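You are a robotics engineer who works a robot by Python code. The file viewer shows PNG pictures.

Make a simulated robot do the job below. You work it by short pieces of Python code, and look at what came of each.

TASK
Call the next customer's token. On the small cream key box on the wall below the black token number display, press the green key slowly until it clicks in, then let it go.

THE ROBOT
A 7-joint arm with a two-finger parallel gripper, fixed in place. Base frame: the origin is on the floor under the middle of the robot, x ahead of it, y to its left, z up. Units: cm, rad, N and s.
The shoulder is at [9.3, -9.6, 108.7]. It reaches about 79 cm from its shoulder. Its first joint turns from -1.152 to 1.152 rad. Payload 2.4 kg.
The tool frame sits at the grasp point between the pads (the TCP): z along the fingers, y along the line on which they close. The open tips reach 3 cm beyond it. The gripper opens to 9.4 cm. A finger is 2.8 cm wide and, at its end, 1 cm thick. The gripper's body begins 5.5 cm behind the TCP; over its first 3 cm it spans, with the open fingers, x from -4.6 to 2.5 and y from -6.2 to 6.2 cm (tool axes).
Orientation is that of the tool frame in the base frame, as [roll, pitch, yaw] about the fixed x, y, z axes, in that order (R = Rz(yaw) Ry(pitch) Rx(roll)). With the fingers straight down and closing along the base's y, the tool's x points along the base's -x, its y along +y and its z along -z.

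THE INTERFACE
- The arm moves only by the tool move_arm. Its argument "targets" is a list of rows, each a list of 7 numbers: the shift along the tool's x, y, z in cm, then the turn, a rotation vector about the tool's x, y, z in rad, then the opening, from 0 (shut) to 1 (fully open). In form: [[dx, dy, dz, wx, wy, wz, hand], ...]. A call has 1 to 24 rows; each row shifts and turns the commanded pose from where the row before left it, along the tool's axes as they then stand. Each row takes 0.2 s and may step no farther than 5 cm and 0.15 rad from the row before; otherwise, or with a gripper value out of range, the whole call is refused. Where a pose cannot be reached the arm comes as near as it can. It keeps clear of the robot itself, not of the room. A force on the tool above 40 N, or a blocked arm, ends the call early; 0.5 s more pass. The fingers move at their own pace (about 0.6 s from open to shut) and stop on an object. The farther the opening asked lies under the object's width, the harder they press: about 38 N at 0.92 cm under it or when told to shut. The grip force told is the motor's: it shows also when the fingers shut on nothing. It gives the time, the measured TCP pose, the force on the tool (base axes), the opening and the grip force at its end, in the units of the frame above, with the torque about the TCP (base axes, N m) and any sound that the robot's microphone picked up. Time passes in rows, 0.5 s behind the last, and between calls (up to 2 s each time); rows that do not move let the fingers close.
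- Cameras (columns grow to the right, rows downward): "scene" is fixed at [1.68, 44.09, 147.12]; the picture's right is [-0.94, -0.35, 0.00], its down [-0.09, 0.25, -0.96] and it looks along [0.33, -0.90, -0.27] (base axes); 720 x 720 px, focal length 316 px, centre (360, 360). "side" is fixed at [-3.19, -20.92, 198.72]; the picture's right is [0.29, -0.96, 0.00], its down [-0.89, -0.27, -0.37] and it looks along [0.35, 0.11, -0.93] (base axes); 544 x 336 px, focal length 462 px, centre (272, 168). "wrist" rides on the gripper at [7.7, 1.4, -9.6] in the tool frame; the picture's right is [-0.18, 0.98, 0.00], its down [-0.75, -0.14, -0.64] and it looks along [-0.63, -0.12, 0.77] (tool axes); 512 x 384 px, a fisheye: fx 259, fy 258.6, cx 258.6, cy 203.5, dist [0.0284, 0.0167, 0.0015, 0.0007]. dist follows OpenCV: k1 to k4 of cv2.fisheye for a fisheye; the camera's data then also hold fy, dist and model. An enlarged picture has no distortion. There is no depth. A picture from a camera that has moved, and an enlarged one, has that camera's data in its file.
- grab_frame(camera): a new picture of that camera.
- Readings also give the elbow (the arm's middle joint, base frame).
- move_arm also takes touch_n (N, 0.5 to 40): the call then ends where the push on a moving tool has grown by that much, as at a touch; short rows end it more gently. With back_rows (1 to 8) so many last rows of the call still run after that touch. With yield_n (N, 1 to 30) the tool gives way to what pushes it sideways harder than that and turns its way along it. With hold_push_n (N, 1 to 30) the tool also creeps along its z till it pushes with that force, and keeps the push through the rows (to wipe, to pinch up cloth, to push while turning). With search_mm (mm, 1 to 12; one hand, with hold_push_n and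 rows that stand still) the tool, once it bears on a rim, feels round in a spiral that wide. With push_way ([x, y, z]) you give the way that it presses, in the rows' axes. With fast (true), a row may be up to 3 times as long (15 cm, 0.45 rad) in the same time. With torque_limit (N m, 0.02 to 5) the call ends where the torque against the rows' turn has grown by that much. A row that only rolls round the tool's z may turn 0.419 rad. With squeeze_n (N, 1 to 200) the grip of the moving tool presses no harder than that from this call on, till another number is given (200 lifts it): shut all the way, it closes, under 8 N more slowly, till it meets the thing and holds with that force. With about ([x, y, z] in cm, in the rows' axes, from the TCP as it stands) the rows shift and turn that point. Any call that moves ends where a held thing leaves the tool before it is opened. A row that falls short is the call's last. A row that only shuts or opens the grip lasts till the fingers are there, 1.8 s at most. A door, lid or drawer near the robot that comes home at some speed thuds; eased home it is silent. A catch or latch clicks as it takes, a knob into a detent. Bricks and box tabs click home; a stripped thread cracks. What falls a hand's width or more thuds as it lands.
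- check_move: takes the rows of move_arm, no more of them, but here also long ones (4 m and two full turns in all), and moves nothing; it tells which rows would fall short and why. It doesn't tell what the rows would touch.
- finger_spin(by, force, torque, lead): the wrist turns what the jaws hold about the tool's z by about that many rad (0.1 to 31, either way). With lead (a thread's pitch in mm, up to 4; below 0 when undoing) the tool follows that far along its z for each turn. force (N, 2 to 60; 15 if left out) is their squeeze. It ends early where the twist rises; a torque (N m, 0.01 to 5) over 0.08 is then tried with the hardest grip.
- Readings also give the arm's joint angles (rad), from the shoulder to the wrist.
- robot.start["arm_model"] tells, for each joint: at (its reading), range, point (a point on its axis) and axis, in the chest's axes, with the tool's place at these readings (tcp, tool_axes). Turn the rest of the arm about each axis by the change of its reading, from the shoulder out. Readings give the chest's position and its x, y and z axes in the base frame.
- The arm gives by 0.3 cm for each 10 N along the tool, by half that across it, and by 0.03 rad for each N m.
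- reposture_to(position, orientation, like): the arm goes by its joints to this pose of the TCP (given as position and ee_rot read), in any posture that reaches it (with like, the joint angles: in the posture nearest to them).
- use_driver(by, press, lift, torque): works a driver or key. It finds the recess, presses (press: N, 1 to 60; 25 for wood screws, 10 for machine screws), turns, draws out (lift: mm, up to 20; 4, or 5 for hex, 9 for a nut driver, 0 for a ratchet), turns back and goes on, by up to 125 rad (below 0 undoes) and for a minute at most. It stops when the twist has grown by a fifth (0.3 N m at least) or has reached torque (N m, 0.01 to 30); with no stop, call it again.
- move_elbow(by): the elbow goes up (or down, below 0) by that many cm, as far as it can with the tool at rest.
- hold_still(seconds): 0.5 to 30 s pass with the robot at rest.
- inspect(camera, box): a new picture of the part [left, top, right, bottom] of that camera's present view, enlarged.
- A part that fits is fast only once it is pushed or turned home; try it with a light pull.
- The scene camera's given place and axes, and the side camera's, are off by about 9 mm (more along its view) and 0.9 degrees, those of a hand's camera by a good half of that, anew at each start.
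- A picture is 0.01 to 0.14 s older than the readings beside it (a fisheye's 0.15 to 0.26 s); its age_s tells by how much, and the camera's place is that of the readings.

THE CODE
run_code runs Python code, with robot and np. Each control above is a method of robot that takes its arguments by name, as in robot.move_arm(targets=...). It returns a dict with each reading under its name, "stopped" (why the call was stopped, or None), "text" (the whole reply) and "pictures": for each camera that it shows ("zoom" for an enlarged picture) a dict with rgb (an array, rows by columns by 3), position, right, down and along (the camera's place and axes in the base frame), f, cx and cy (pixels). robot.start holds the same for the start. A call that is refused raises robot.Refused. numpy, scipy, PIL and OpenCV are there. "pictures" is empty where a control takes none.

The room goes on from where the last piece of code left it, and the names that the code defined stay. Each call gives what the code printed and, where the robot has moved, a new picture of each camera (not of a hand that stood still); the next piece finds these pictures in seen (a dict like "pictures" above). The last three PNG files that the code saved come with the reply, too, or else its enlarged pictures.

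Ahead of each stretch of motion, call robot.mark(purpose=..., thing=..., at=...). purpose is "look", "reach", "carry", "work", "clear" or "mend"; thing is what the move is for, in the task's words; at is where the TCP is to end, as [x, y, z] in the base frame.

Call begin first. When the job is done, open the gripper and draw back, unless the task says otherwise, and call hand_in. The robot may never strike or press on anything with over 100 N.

Request:
begin()

```text
The code runs in /workdir/runs/start0.
time_s: 0.0
position: [31.48, -15.64, 128.46]
ee_rot: [3.141, 0.001, 3.141]
contact_force: [-0.1, -0.4, 0.4]
wrist_torque: [0.02, 0.01, 0.02]
grip_width: 9.41
grip_force: 0.0
joint angles: [0.803, -0.543, -0.194, 1.592, 0.0, 1.744, -0.26]
elbow: [6.56, -8.79, 141.03]
chest position: [0.02, 0.04, 111.93]
chest axes: [[1.0, 0.0, 0.0], [0.0, 1.0, 0.0], [0.0, 0.0, 1.0]]
at 0 s; pictures: scene, wrist, side
```

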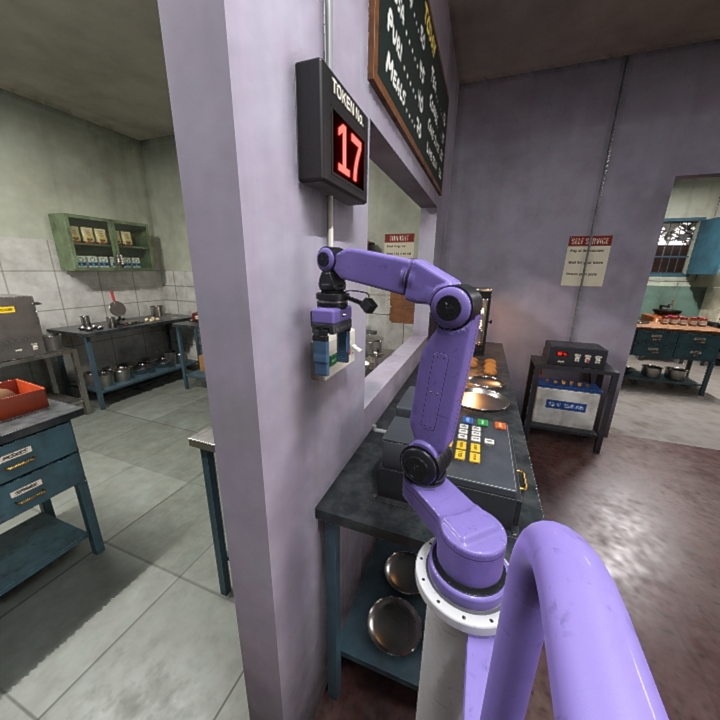

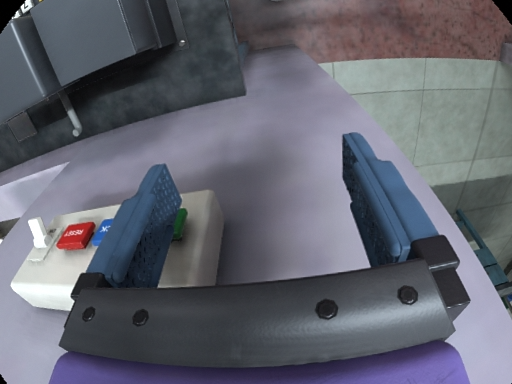

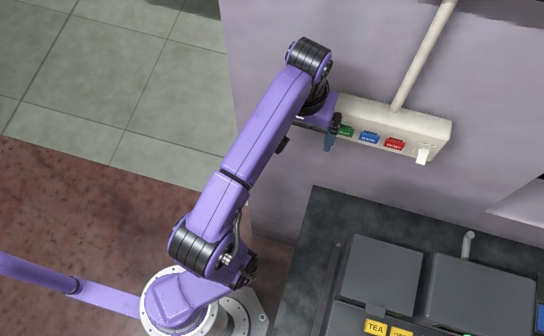

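```python
import json
from PIL import Image
s=robot.start
print({k:v for k,v in s.items() if k not in('pictures','text')})
for k,p in s['pictures'].items():
    print(k,{a:b for a,b in p.items() if a!='rgb'})
z1=robot.inspect(camera='side',box=[320,80,460,180])
z2=robot.inspect(camera='scene',box=[290,290,400,400])
z3=robot.inspect(camera='wrist',box=[0,150,240,330])
for z in(z1,z2,z3):
    print(z['text'])
    for k,p in z['pictures'].items():
        print(k,p['rgb'].shape,{a:b for a,b in p.items() if a!='rgb'})
```

```text
{'stopped': None, 'time_s': 0.0, 'position': [31.48, -15.64, 128.46], 'ee_rot': [3.141, 0.001, 3.141], 'contact_force': [-0.1, -0.4, 0.4], 'wrist_torque': [0.02, 0.01, 0.02], 'grip_width': 9.41, 'grip_force': 0.0, 'joint angles': [0.803, -0.543, -0.194, 1.592, 0.0, 1.744, -0.26], 'elbow': [6.56, -8.79, 141.03], 'chest position': [0.02, 0.04, 111.93], 'chest axes': [[1.0, 0.0, 0.0], [0.0, 1.0, 0.0], [0.0, 0.0, 1.0]], 'arm_model': {'at': [0.80372, -0.54332, -0.19303, 1.59191, -0.00017, 1.74289, -0.2604], 'range': [[-1.11701, 1.11701], [-2.25147, 2.25147], [-1.46608, 2.05949], [0.03491, 2.56563], [-2.86234, 2.86234], [-2.00713, 2.00713], [-3.00197, 3.00197]], 'point': [[0.0, 0.0, -11.3], [9.3, -9.65, -3.3], [9.3, -9.65, 0.0], [6.42, -8.88, 29.09], [14.17, -10.94, 33.17], [31.57, -15.58, 36.3], [31.57, -15.58, 30.0]], 'axis': [[0.0, 0.0, -1.0], [0.0, 0.0, -1.0], [0.2574, 0.9663, 0.0], [0.2574, 0.9663, 0.0], [0.9521, -0.2536, 0.1711], [0.2574, 0.9663, -0.0001], [-0.0002, -0.0001, -1.0]], 'slides': [False, False, False, False, False, False, False], 'tcp': [31.57, -15.58, 16.5], 'tool_axes': [[-1.0, -0.0001, 0.0002], [-0.0001, 1.0, -0.0001], [-0.0002, -0.0001, -1.0]]}}
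scene {'position': array([  1.68,  44.09, 147.12]), 'right': array([-0.9376, -0.3478,  0.    ]), 'down': array([-0.0941,  0.2536, -0.9627]), 'along': array([ 0.3349, -0.9026, -0.2705]), 'f': 316.2, 'cx': 360.0, 'cy': 360.0, 'age_s': 0.024}
wrist {'position': array([ 24.06, -14.22, 138.12]), 'right': array([ 1.842e-01,  9.829e-01, -7.000e-04]), 'down': array([ 0.7537, -0.1408,  0.642 ]), 'along': array([ 0.6309, -0.1187, -0.7668]), 'f': 259.0, 'cx': 258.6, 'cy': 203.5, 'fy': 258.6, 'dist': array([0.0284, 0.0167, 0.0015, 0.0007]), 'model': 'fisheye', 'age_s': 0.201}
side {'position': array([ -3.19, -20.92, 198.72]), 'right': array([ 0.2886, -0.9574,  0.    ]), 'down': array([-0.8906, -0.2685, -0.3672]), 'along': array([ 0.3516,  0.106 , -0.9301]), 'f': 461.6, 'cx': 272.0, 'cy': 168.0, 'age_s': 0.019}
3.36 times; it has an f, cx and cy of its own
zoom (336, 544, 3) {'position': array([ -3.19, -20.92, 198.72]), 'right': array([ 0.2886, -0.9574,  0.    ]), 'down': array([-0.8906, -0.2685, -0.3672]), 'along': array([ 0.3516,  0.106 , -0.9301]), 'f': 1550.9, 'cx': -124.5, 'cy': 295.7, 'age_s': 0.019}
6.54 times; it has an f, cx and cy of its own
zoom (720, 720, 3) {'position': array([  1.68,  44.09, 147.12]), 'right': array([-0.9376, -0.3478,  0.    ]), 'down': array([-0.0941,  0.2536, -0.9627]), 'along': array([ 0.3349, -0.9026, -0.2705]), 'f': 2069.5, 'cx': 458.2, 'cy': 458.2, 'age_s': 0.024}
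1.31 times; it has an f, cx and cy of its own
zoom (512, 512, 3) {'position': array([ 24.06, -14.22, 138.12]), 'right': array([ 1.842e-01,  9.829e-01, -7.000e-04]), 'down': array([ 0.7537, -0.1408,  0.642 ]), 'along': array([ 0.6309, -0.1187, -0.7668]), 'f': 339.9, 'cx': 536.4, 'cy': 175.4, 'age_s': 0.201}
at 0 s; pictures: 002_zoom.png, 003_zoom.png, 004_zoom.png
```

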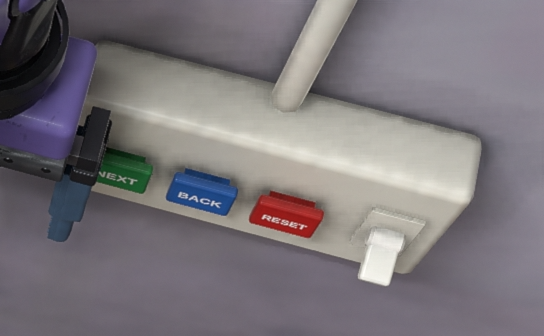

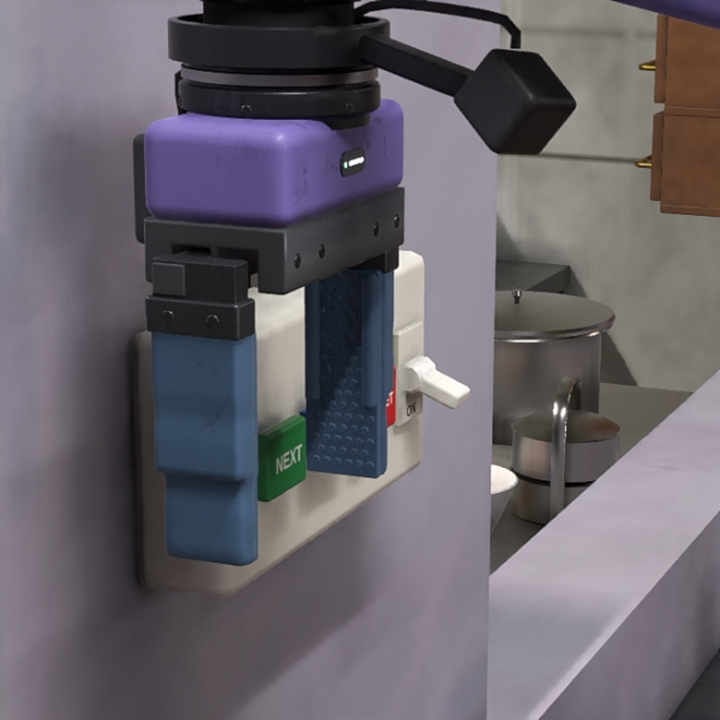

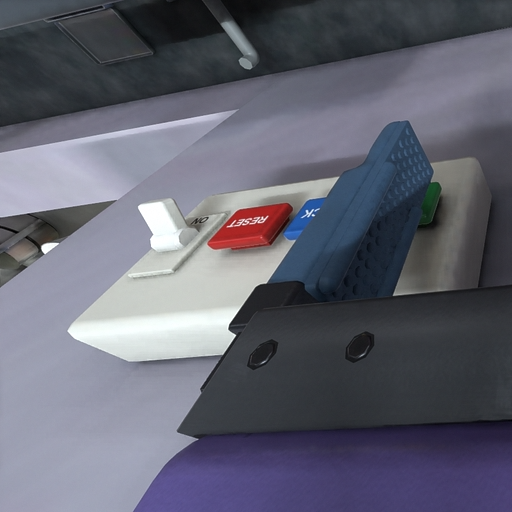

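```python
zs=robot.inspect(camera='side',box=[325,110,415,166])['pictures']['zoom']
zc=robot.inspect(camera='scene',box=[305,325,370,390])['pictures']['zoom']
zw=robot.inspect(camera='wrist',box=[10,190,130,280])['pictures']['zoom']
for n,p in (('zs',zs),('zc',zc),('zw',zw)):
    print(n,p['rgb'].shape,{a:b for a,b in p.items() if a!='rgb'})
    im=Image.fromarray(p['rgb']); 
    im.resize((im.width*2,im.height*2),Image.LANCZOS).save(n+'.png') if n!='zc' else im.save(n+'.png')
```

```text
zs (336, 544, 3) {'position': array([ -3.19, -20.92, 198.72]), 'right': array([ 0.2886, -0.9574,  0.    ]), 'down': array([-0.8906, -0.2685, -0.3672]), 'along': array([ 0.3516,  0.106 , -0.9301]), 'f': 2769.5, 'cx': -316.0, 'cy': 348.0, 'age_s': 0.019}
zc (720, 720, 3) {'position': array([  1.68,  44.09, 147.12]), 'right': array([-0.9376, -0.3478,  0.    ]), 'down': array([-0.0941,  0.2536, -0.9627]), 'along': array([ 0.3349, -0.9026, -0.2705]), 'f': 3502.3, 'cx': 609.2, 'cy': 387.7, 'age_s': 0.024}
zw (512, 512, 3) {'position': array([ 24.06, -14.22, 138.12]), 'right': array([ 1.842e-01,  9.829e-01, -7.000e-04]), 'down': array([ 0.7537, -0.1408,  0.642 ]), 'along': array([ 0.6309, -0.1187, -0.7668]), 'f': 611.0, 'cx': 839.9, 'cy': 148.5, 'age_s': 0.201}
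at 0 s; pictures: zs.png, zc.png, zw.png
```

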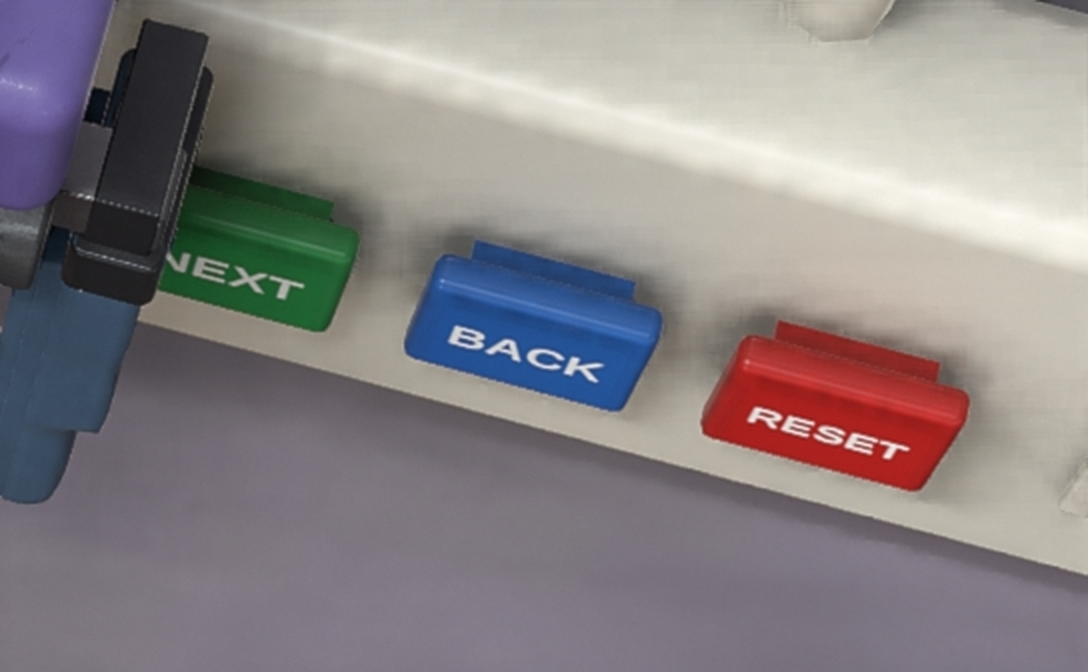

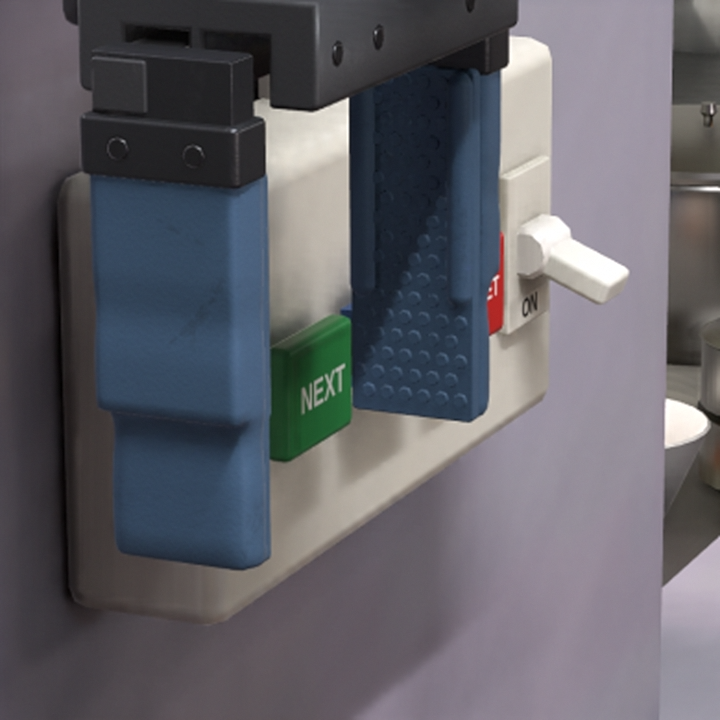

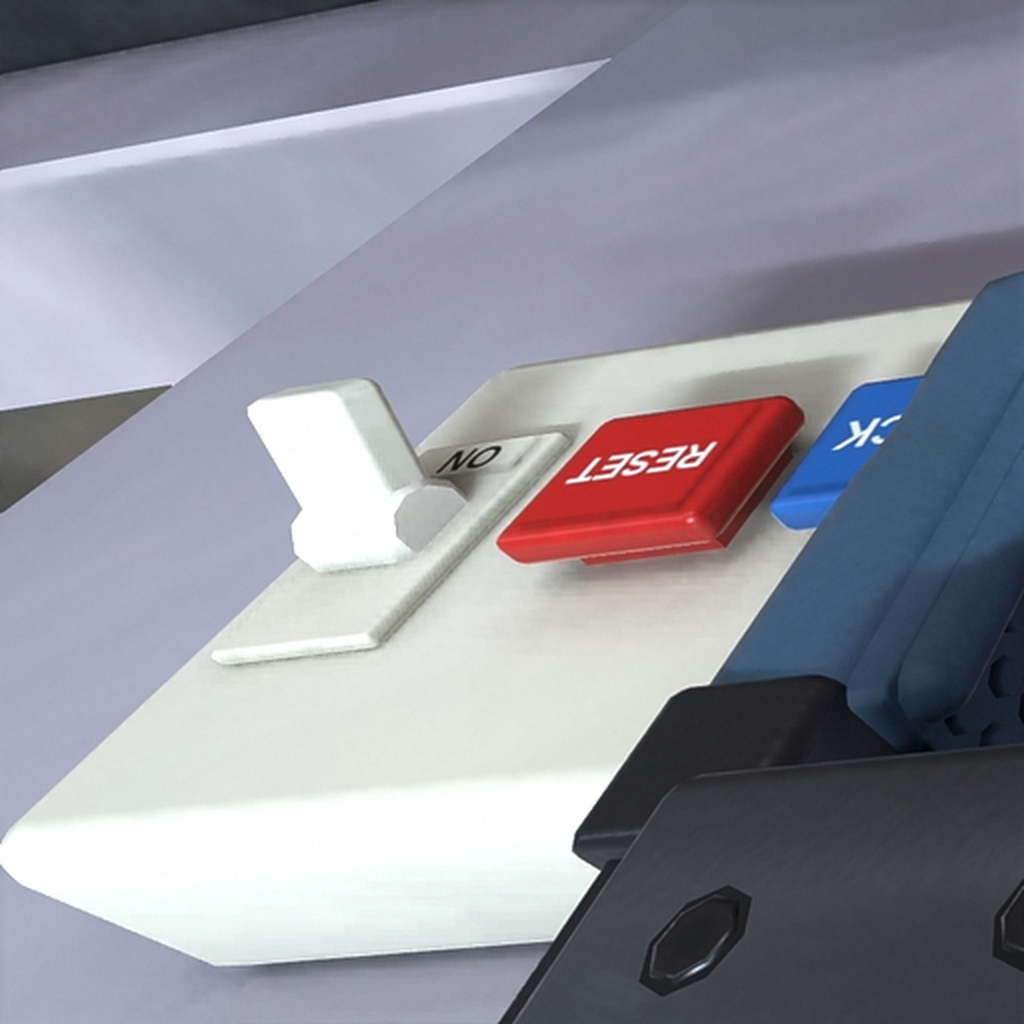

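```python
def ray(p,u,v):
    d=p['right']*(u-p['cx'])/p['f']+p['down']*(v-p['cy'])/p['f']+p['along']
    return np.array(p['position']),d/np.linalg.norm(d)
def tri(*rs):
    A=np.zeros((3,3));b=np.zeros(3)
    for o,d in rs:
        M=np.eye(3)-np.outer(d,d);A+=M;b+=M@o
    x=np.linalg.solve(A,b)
    return x.round(2),[round(float(np.linalg.norm(np.cross(x-o,d))),2) for o,d in rs]
def proj(p,x):
    v=np.array(x)-p['position'];z=v@p['along']
    return np.array([p['cx']+p['f']*(v@p['right'])/z,p['cy']+p['f']*(v@p['down'])/z]).round(1)
Z1=z1['pictures']['zoom'];Z2=z2['pictures']['zoom'];Z3=z3['pictures']['zoom']
print('NEXT',tri(ray(zs,116.5,138.5),ray(zc,323,388)))
print('RESET',tri(ray(zs,827/2,433/2),ray(zw,641/2,464/2)))
print('T',tri(ray(zs,893/2,449/2),ray(zw,587/2,470/2)),tri(ray(zs,893/2,449/2),ray(zc,496,287)),tri(ray(zw,587/2,470/2),ray(zc,496,287)))
print('K',tri(ray(zs,586/2,370/2),ray(zw,855/2,434/2)))
print('ON',tri(ray(zc,530,304),ray(zw,469/2,459/2)))
print('tip',tri(ray(zc,617,284),ray(zw,305/2,390/2)),tri(ray(Z1,373,279),ray(zw,305/2,390/2)))
# finger tips
for y in (-15.64+4.7,-15.64+5.7,-15.64-4.7,-15.64-5.7):
    for x in (31.48-1.4,31.48+1.4):
        P=[x,y,125.46]
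        print(np.round(P,2),proj(zc,P),proj(zs,P)*2,proj(Z3,P))
# wall direction from side: box top back edge / counter edge
def onz(p,u,v,z):
    o,d=ray(p,u,v);return o+d*(z-o[2])/d[2]
S=s['pictures']['side']
for a,b,z,p in (((105,42),(478,134),133,Z1),((314,185),(544,241),85,S),((70,160),(544,287),122,zs),((237.5,120.5),(469,181),128,zs)):
    A=onz(p,*a,z);B=onz(p,*b,z);print(A.round(1),B.round(1),np.degrees(np.arctan2(B[0]-A[0],A[1]-B[1])))
for a,b,z,p in (((250,185),(484,150),122,zw),((0,84),(305,29),110,zw)):
    A=onz(p,*a,z);B=onz(p,*b,z);print(A.round(1),B.round(1),np.degrees(np.arctan2(A[0]-B[0],B[1]-A[1])))
```

```text
NEXT (array([ 33.55, -22.87, 126.52]), [0.36, 0.36])
RESET (array([ 34.28, -31.54, 126.04]), [0.05, 0.05])
T (array([ 34.32, -32.51, 125.98]), [0.03, 0.03]) (array([ 33.48, -32.5 , 126.58]), [0.46, 0.46]) (array([ 32.86, -30.81, 127.02]), [0.51, 0.51])
K (array([ 34.22, -28.  , 126.12]), [0.05, 0.05])
ON (array([ 33.53, -34.58, 125.6 ]), [0.54, 0.54])
tip (array([ 31.54, -35.14, 126.06]), [0.63, 0.63]) (array([ 32.84, -36.68, 125.09]), [0.04, 0.04])
[ 30.08 -10.94 125.46] [206.  615.2] [-628.8  325.6] [648.9  70.4]
[ 32.88 -10.94 125.46] [ 72.3 597.9] [-574.2  161.4] [647.3 131.1]
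[ 30.08  -9.94 125.46] [181.3 632.2] [-694.2  307.8] [675.6  65.7]
[ 32.88  -9.94 125.46] [ 46.2 614.5] [-639.  144.] [670.9 127.5]
[ 30.08 -20.34 125.46] [408.2 475.4] [ -4.8 496. ] [419.4 110.2]
[ 32.88 -20.34 125.46] [287.3 461.9] [ 42.8 327.6] [443.3 162.3]
[ 30.08 -21.34 125.46] [427.  462.4] [ 62.4 514.4] [397.1 114.1]
[ 32.88 -21.34 125.46] [307.3 449.2] [109.4 345.6] [423.3 165.3]
[ 37.6 -20.3 133. ] [ 37.8 -38.5 133. ] 0.7114539749146664
[ 38.4 -19.8  85. ] [ 40.6 -78.5  85. ] 2.1855363894679587
[ 35.1 -21.7 122. ] [ 35.2 -36.3 122. ] 0.045704594395398805
[ 34.7 -25.9 128. ] [ 34.8 -32.5 128. ] 0.24736936663836548
[ 35.1 -38.1 122. ] [ 35.1 -28.8 122. ] -0.2631687535615765
[ 34.1 -63.3 110. ] [ 34.2 -44.2 110. ] -0.31366818650410067
at 0 s; pictures: none, as the robot has not moved
```

```python
from scipy.spatial.transform import Rotation as Rot
oc=np.array([65,-54]); os_=np.array([-5,-4])
def rc(u,v): return ray(zc,u-oc[0],v-oc[1])
def rs(u,v): return ray(zs,u/2-os_[0],v/2-os_[1])
print('NEXT',tri(rs(233,277),rc(323,388)), tri(ray(zs,116.5,138.5),rc(323,388)))
print('T',tri(rs(893,449),rc(496,287)))
def onx(r,x):
    o,d=r;return (o+d*(x-o[0])/d[0]).round(2)
for uv in ((287,349),(351,317),(286,461),(351,423)): print('green corner',onx(rc(*uv),34.6))
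for uv in ((437,285),(657,338),(405,355),(622,412),(355,260),(325,332)): print('blue/green corner',onx(rs(*uv),34.6))
print('box top',onx(rc(550,45),35.7),'box bottom',onx(rc(228,622),35.7))
def Rt(th): # fingers tilted from straight down toward +x by th
    z=np.array([np.sin(th),0,-np.cos(th)]);y=np.array([0,1.,0]);return np.c_[np.cross(y,z),y,z]
def rows_from(P0,R0,poses):
    rows=[];P=np.array(P0,float);R=R0
    for p,r,h in poses:
        rows.append([*(R.T@(p-P)),*Rot.from_matrix(R.T@r).as_rotvec(),h]);P=np.array(p,float);R=r
    return [[float(a) for a in r] for r in rows]
P0=np.array(s['position']);R0=Rot.from_euler('xyz',s['ee_rot']).as_matrix()
key=np.array([34.6,-23.0,125.8])
for deg in (45,55,65,75,90):
    th=np.radians(deg);R1=Rt(th)
    edge=np.array([-1.2 if deg<85 else 0,0,3.])
    P1=key-[2.5,0,0]-R1@edge
    N=14
    poses=[(P0+(P1-P0)*t,Rt(th*t),0) for t in np.linspace(0,1,N+1)[1:]]+[(P1+[3.3,0,0],R1,0)]
    r=robot.check_move(targets=rows_from(P0,R0,poses));print(deg,P1.round(2),r)
```

```text
NEXT (array([ 34.77, -22.96, 124.93]), [0.09, 0.09]) (array([ 34.75, -22.81, 125.  ]), [0.03, 0.03])
T (array([ 34.88, -32.86, 124.78]), [0.05, 0.05])
green corner [ 34.6  -20.75 126.48]
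green corner [ 34.6  -23.93 126.37]
green corner [ 34.6  -20.54 124.02]
green corner [ 34.6  -23.79 123.94]
blue/green corner [ 34.6  -25.79 126.49]
blue/green corner [ 34.6  -28.99 126.65]
blue/green corner [ 34.6  -25.76 124.07]
blue/green corner [ 34.6  -29.03 124.11]
blue/green corner [ 34.6  -24.57 126.58]
blue/green corner [ 34.6  -24.53 124.12]
box top [ 35.7  -38.37 129.82] box bottom [ 35.7  -19.7  120.48]
45 [ 29.13 -23.   127.07] {'stopped': None, 'text': 'every row is in reach', 'every row is in reach': '', 'pictures': {}}
55 [ 28.95 -23.   126.54] {'stopped': None, 'text': 'every row is in reach', 'every row is in reach': '', 'pictures': {}}
65 [ 28.87 -23.   125.98] {'stopped': None, 'text': 'every row is in reach', 'every row is in reach': '', 'pictures': {}}
75 [ 28.89 -23.   125.42] {'stopped': None, 'text': 'every row is in reach', 'every row is in reach': '', 'pictures': {}}
90 [ 29.1 -23.  125.8] {'stopped': None, 'text': 'every row is in reach', 'every row is in reach': '', 'pictures': {}}
at 0 s; pictures: scene, wrist, side
```

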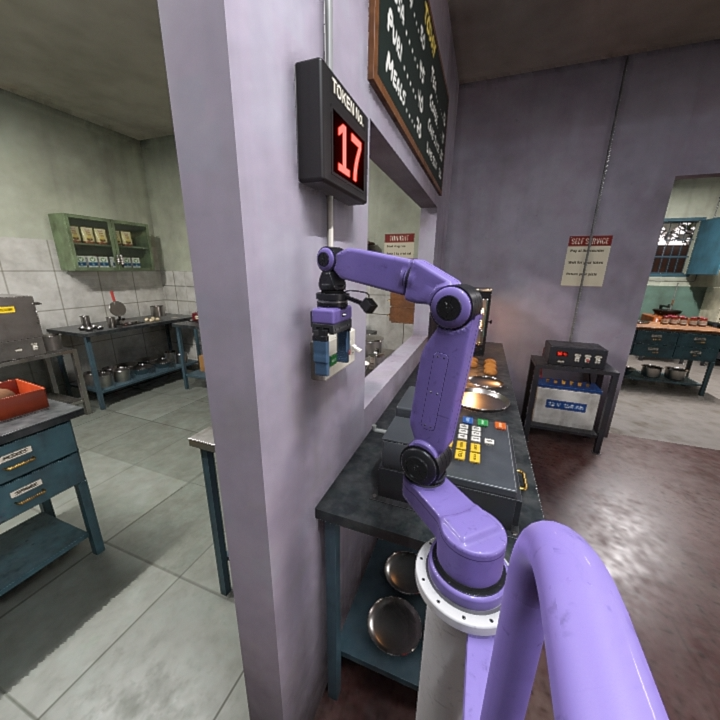

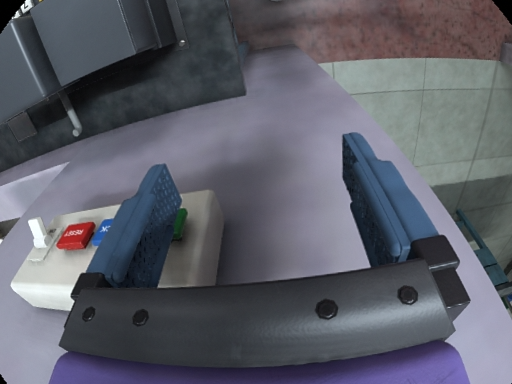

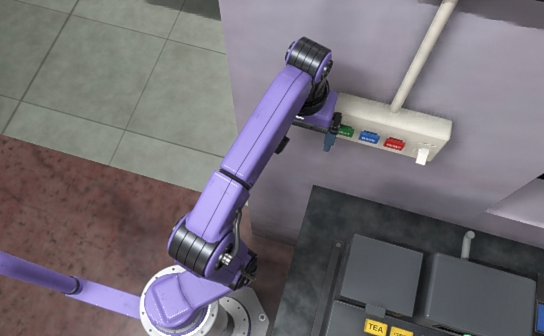

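```python
key=np.array([34.7,-22.85,125.2])
th=np.radians(60);R1=Rt(th);edge=np.array([-1.2,0,3.])
P1=key-[3.0,0,0]-R1@edge
N=13
ts=np.linspace(0,1,N+1)[1:];ss=3*ts**2-2*ts**3
poses=[(P0+(P1-P0)*u,Rt(th*u),max(0,1-t*1.7)) for t,u in zip(ts,ss)]
rows=rows_from(P0,R0,poses)
print(P1,robot.check_move(targets=rows)['text'])
robot.mark(purpose='reach',thing='green key',at=[float(a) for a in P1])
r=robot.move_arm(targets=rows);print(r['text'])
a=robot.inspect(camera='side',box=[305,105,395,161])['pictures']['zoom']
b=robot.inspect(camera='scene',box=[305,325,370,390])['pictures']['zoom']
c=robot.inspect(camera='wrist',box=[150,80,350,280])['pictures']['zoom']
```

```text
[ 28.50192379 -22.85       125.66076952] every row is in reach
time_s: 3.1
position: [28.46, -22.72, 125.78]
ee_rot: [-3.139, 1.048, -3.138]
contact_force: [-0.5, 0.0, 0.4]
wrist_torque: [0.03, 0.02, -0.01]
grip_width: 0.01
grip_force: 30.1
joint angles: [1.103, 0.01, -0.627, 2.354, 1.063, 1.096, -1.48]
elbow: [-0.76, 1.4, 136.84]
joints allow a turn about the tool's z of: [4.712, -1.396]
chest position: [0.02, 0.04, 111.93]
chest axes: [[1.0, 0.0, 0.0], [0.0, 1.0, 0.0], [0.0, 0.0, 1.0]]
at 3 s; pictures: scene, wrist, side, 016_zoom.png, 017_zoom.png, 018_zoom.png
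```

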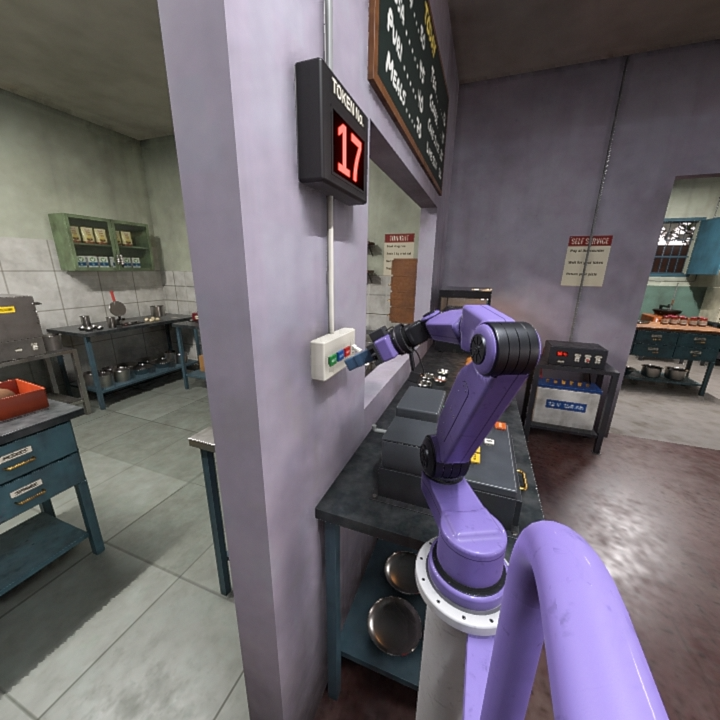

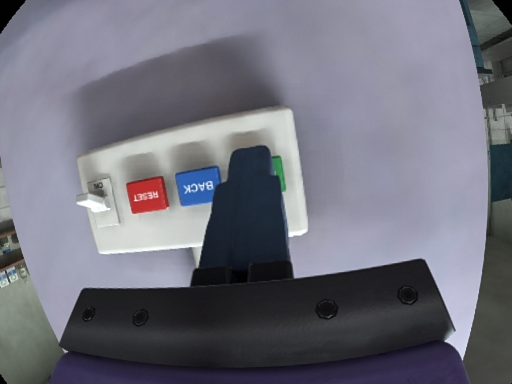

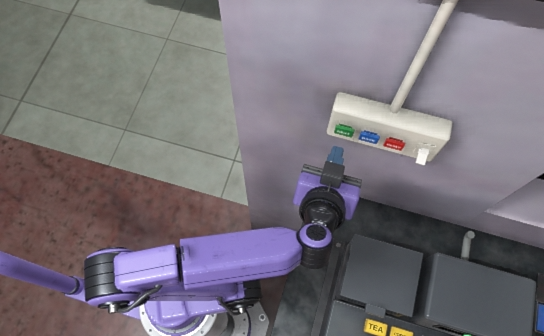

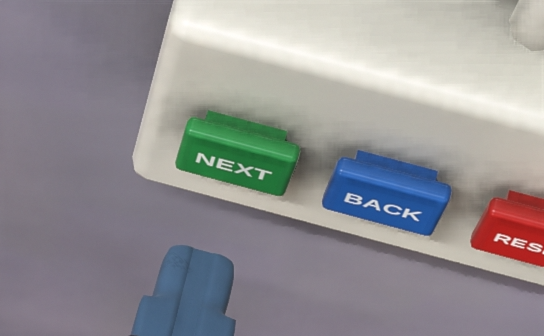

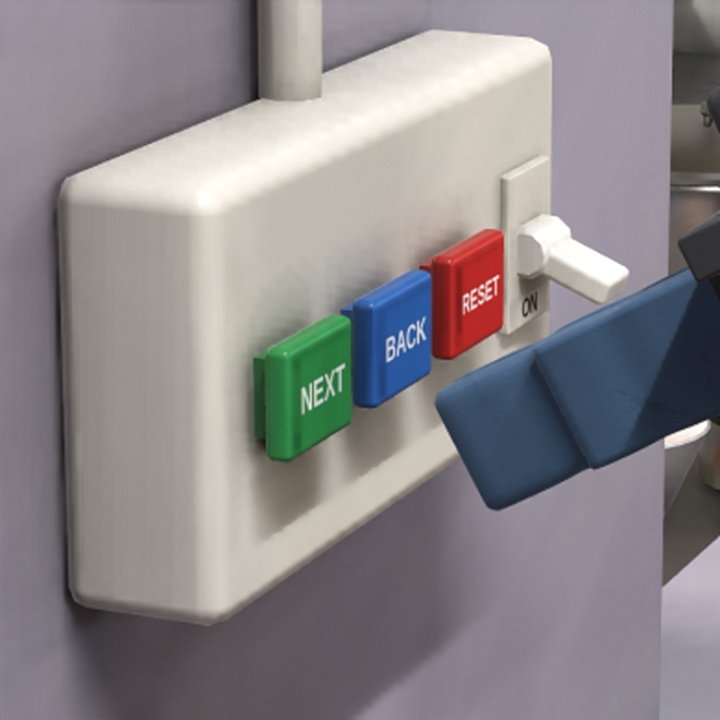

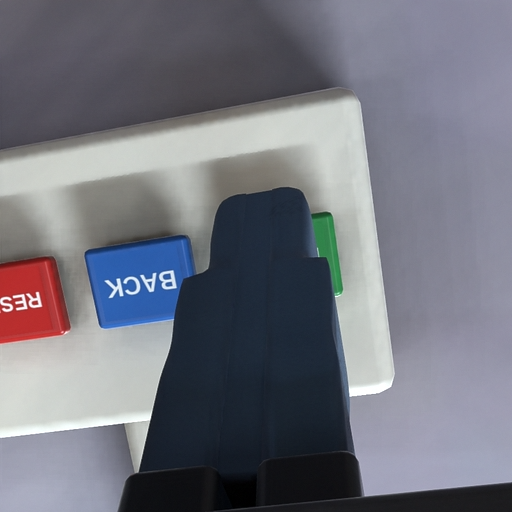

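```python
K=tri(ray(a,234,167),rc(322,388));T=tri(ray(a,203,251),rc(449,392))
print(K,T,K[0]-T[0])
Pn=np.array(r['position']);Rn=Rot.from_euler('xyz',r['ee_rot']).as_matrix()
print('tip by kinematics',Pn+Rn@np.array([-1.3,0,2.95]))
print('BACK',tri(ray(a,383,207),rc(406,339)),tri(ray(a,383,207),ray(c,141,285)),tri(rc(406,339),ray(c,141,285)))
print('stem/box face',tri(ray(a,209,111),rc(254,359)))
```

```text
(array([ 34.75, -22.73, 125.03]), [0.02, 0.02]) (array([ 31.64, -22.51, 125.35]), [0.04, 0.04]) [ 3.11 -0.22 -0.32]
tip by kinematics [ 31.6650523  -22.71613368 125.43340976]
BACK (array([ 34.78, -27.22, 124.97]), [0.01, 0.01]) (array([ 34.56, -27.4 , 125.22]), [0.2, 0.2]) (array([ 34.92, -27.65, 125.04]), [0.2, 0.2])
stem/box face (array([ 35.84, -21.58, 125.91]), [0.01, 0.01])
at 3 s; pictures: none, as the robot has not moved
```

```python
dx=np.array([0.35,0.5,0.5,0.5,0.45,0.3,0.2]+[0.07]*17);cx=np.cumsum(dx)
poses=[(P1+np.array([x,-0.08*min(1,x/2.3),-0.28*min(1,x/2.3)]),R1,0) for x in cx]
rows=rows_from(P1,R1,poses)
bx=np.array([0.2,0.55,1.1,1.9,2.9,4.1,5.3,6.3,7.0,7.3]);bz=np.array([0,0,0,0.15,0.55,1.2,1.9,2.5,2.9,3.1]);bh=[0,0,0,0,0,0.25,0.55,0.85,1,1]
back=rows_from(np.zeros(3),R1,[(np.array([-x,0,z]),R1,h) for x,z,h in zip(bx,bz,bh)])
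print(robot.check_move(targets=rows_from(P1,R1,[poses[-1]])+back)['text'])
robot.mark(purpose='work',thing='green key',at=[float(v) for v in P1+[3.7,-0.08,-0.28]])
r2=robot.move_arm(targets=rows,touch_n=8);print(r2['text'],r2['stopped'])
if 'click' in r2['text'].lower():
    robot.mark(purpose='clear',thing='green key',at=[float(v) for v in np.array(r2['position'])+[-7.3,0,3.1]])
    r3=robot.move_arm(targets=back);print(r3['text'])
robot.inspect(camera='scene',box=[305,325,370,390]);robot.inspect(camera='scene',box=[260,55,415,210]);robot.inspect(camera='side',box=[320,80,460,180])
```

```text
every row is in reach
time_s: 8.0
position: [31.94, -22.99, 125.49]
ee_rot: [-3.139, 1.047, -3.139]
contact_force: [-2.8, -0.3, 0.4]
wrist_torque: [0.0, 0.04, 0.01]
grip_width: 0.01
grip_force: 29.4
joint angles: [0.911, 0.168, -0.546, 2.321, 1.082, 1.044, -1.508]
elbow: [2.12, 0.53, 138.56]
joints allow a turn about the tool's z of: [4.712, -1.571]
chest position: [0.01, 0.04, 111.93]
chest axes: [[1.0, 0.0, 0.0001], [0.0, 1.0, 0.0], [-0.0001, 0.0, 1.0]]
heard: click
stopped in row 22: the force on the tool changed by as much as was asked; the commanded pose now lies on the row's line, as far along as the tool got stopped in row 22: the force on the tool changed by as much as was asked; the commanded pose now lies on the row's line, as far along as the tool got
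time_s: 10.2
position: [24.85, -23.03, 128.66]
ee_rot: [-3.14, 1.048, -3.141]
contact_force: [-0.5, 0.4, 0.6]
wrist_torque: [-0.01, 0.0, -0.01]
grip_width: 9.36
grip_force: 0.1
joint angles: [0.997, 0.545, -0.642, 2.251, 1.051, 1.525, -1.59]
elbow: [6.78, 4.16, 137.13]
joints allow a turn about the tool's z of: [4.712, -1.396]
chest position: [0.02, 0.04, 111.93]
chest axes: [[1.0, 0.0, 0.0], [0.0, 1.0, 0.0], [0.0, 0.0, 1.0]]
at 10 s; pictures: scene, wrist, side, 023_zoom.png, 024_zoom.png, 025_zoom.png
```

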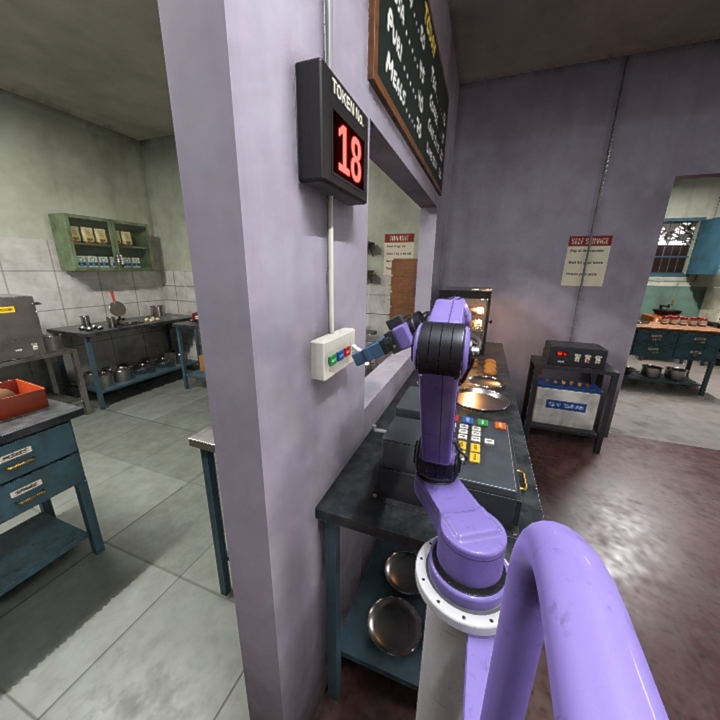

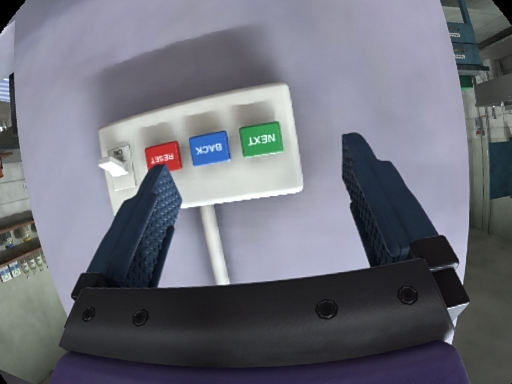

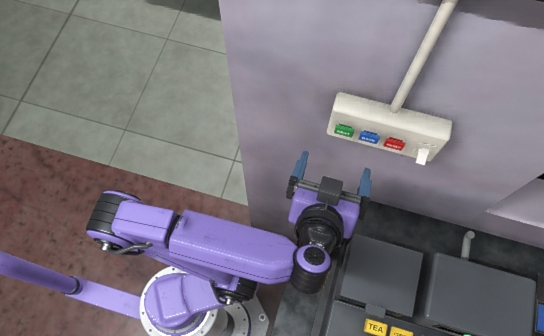

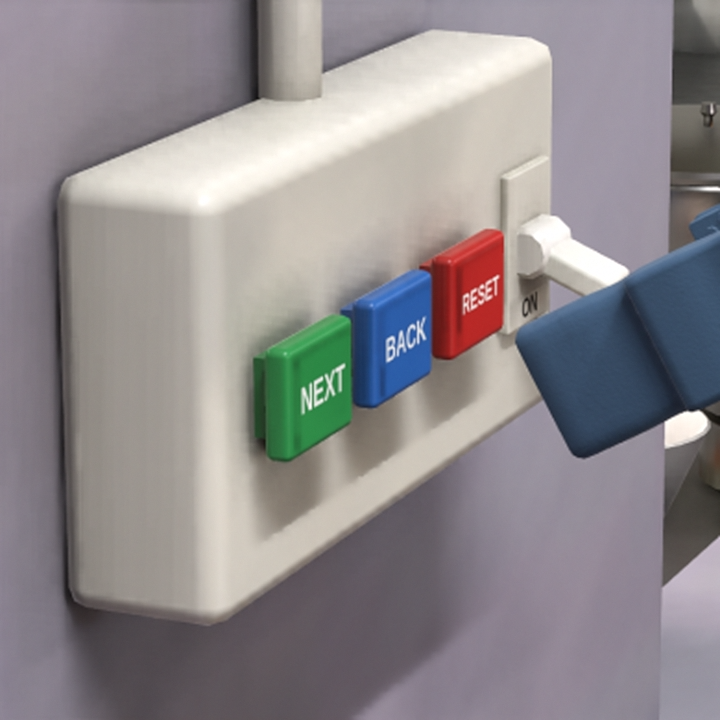

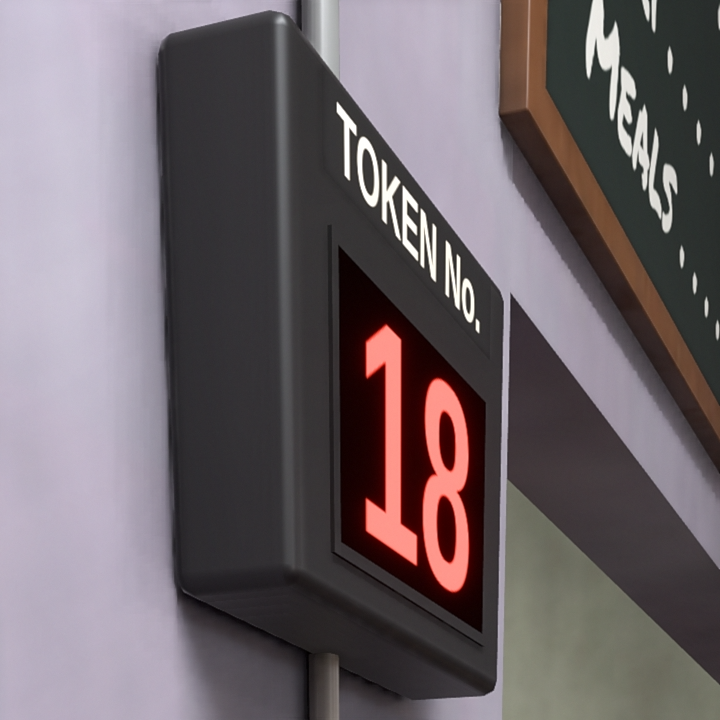

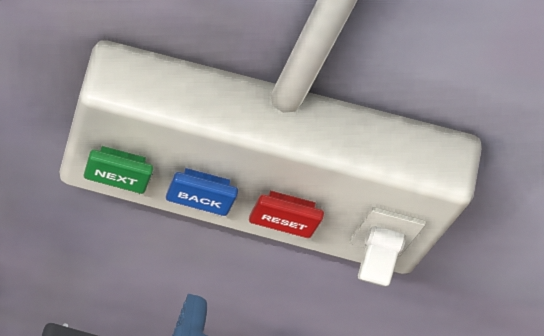

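Request:
hand_in()

```text
Handed in.
```

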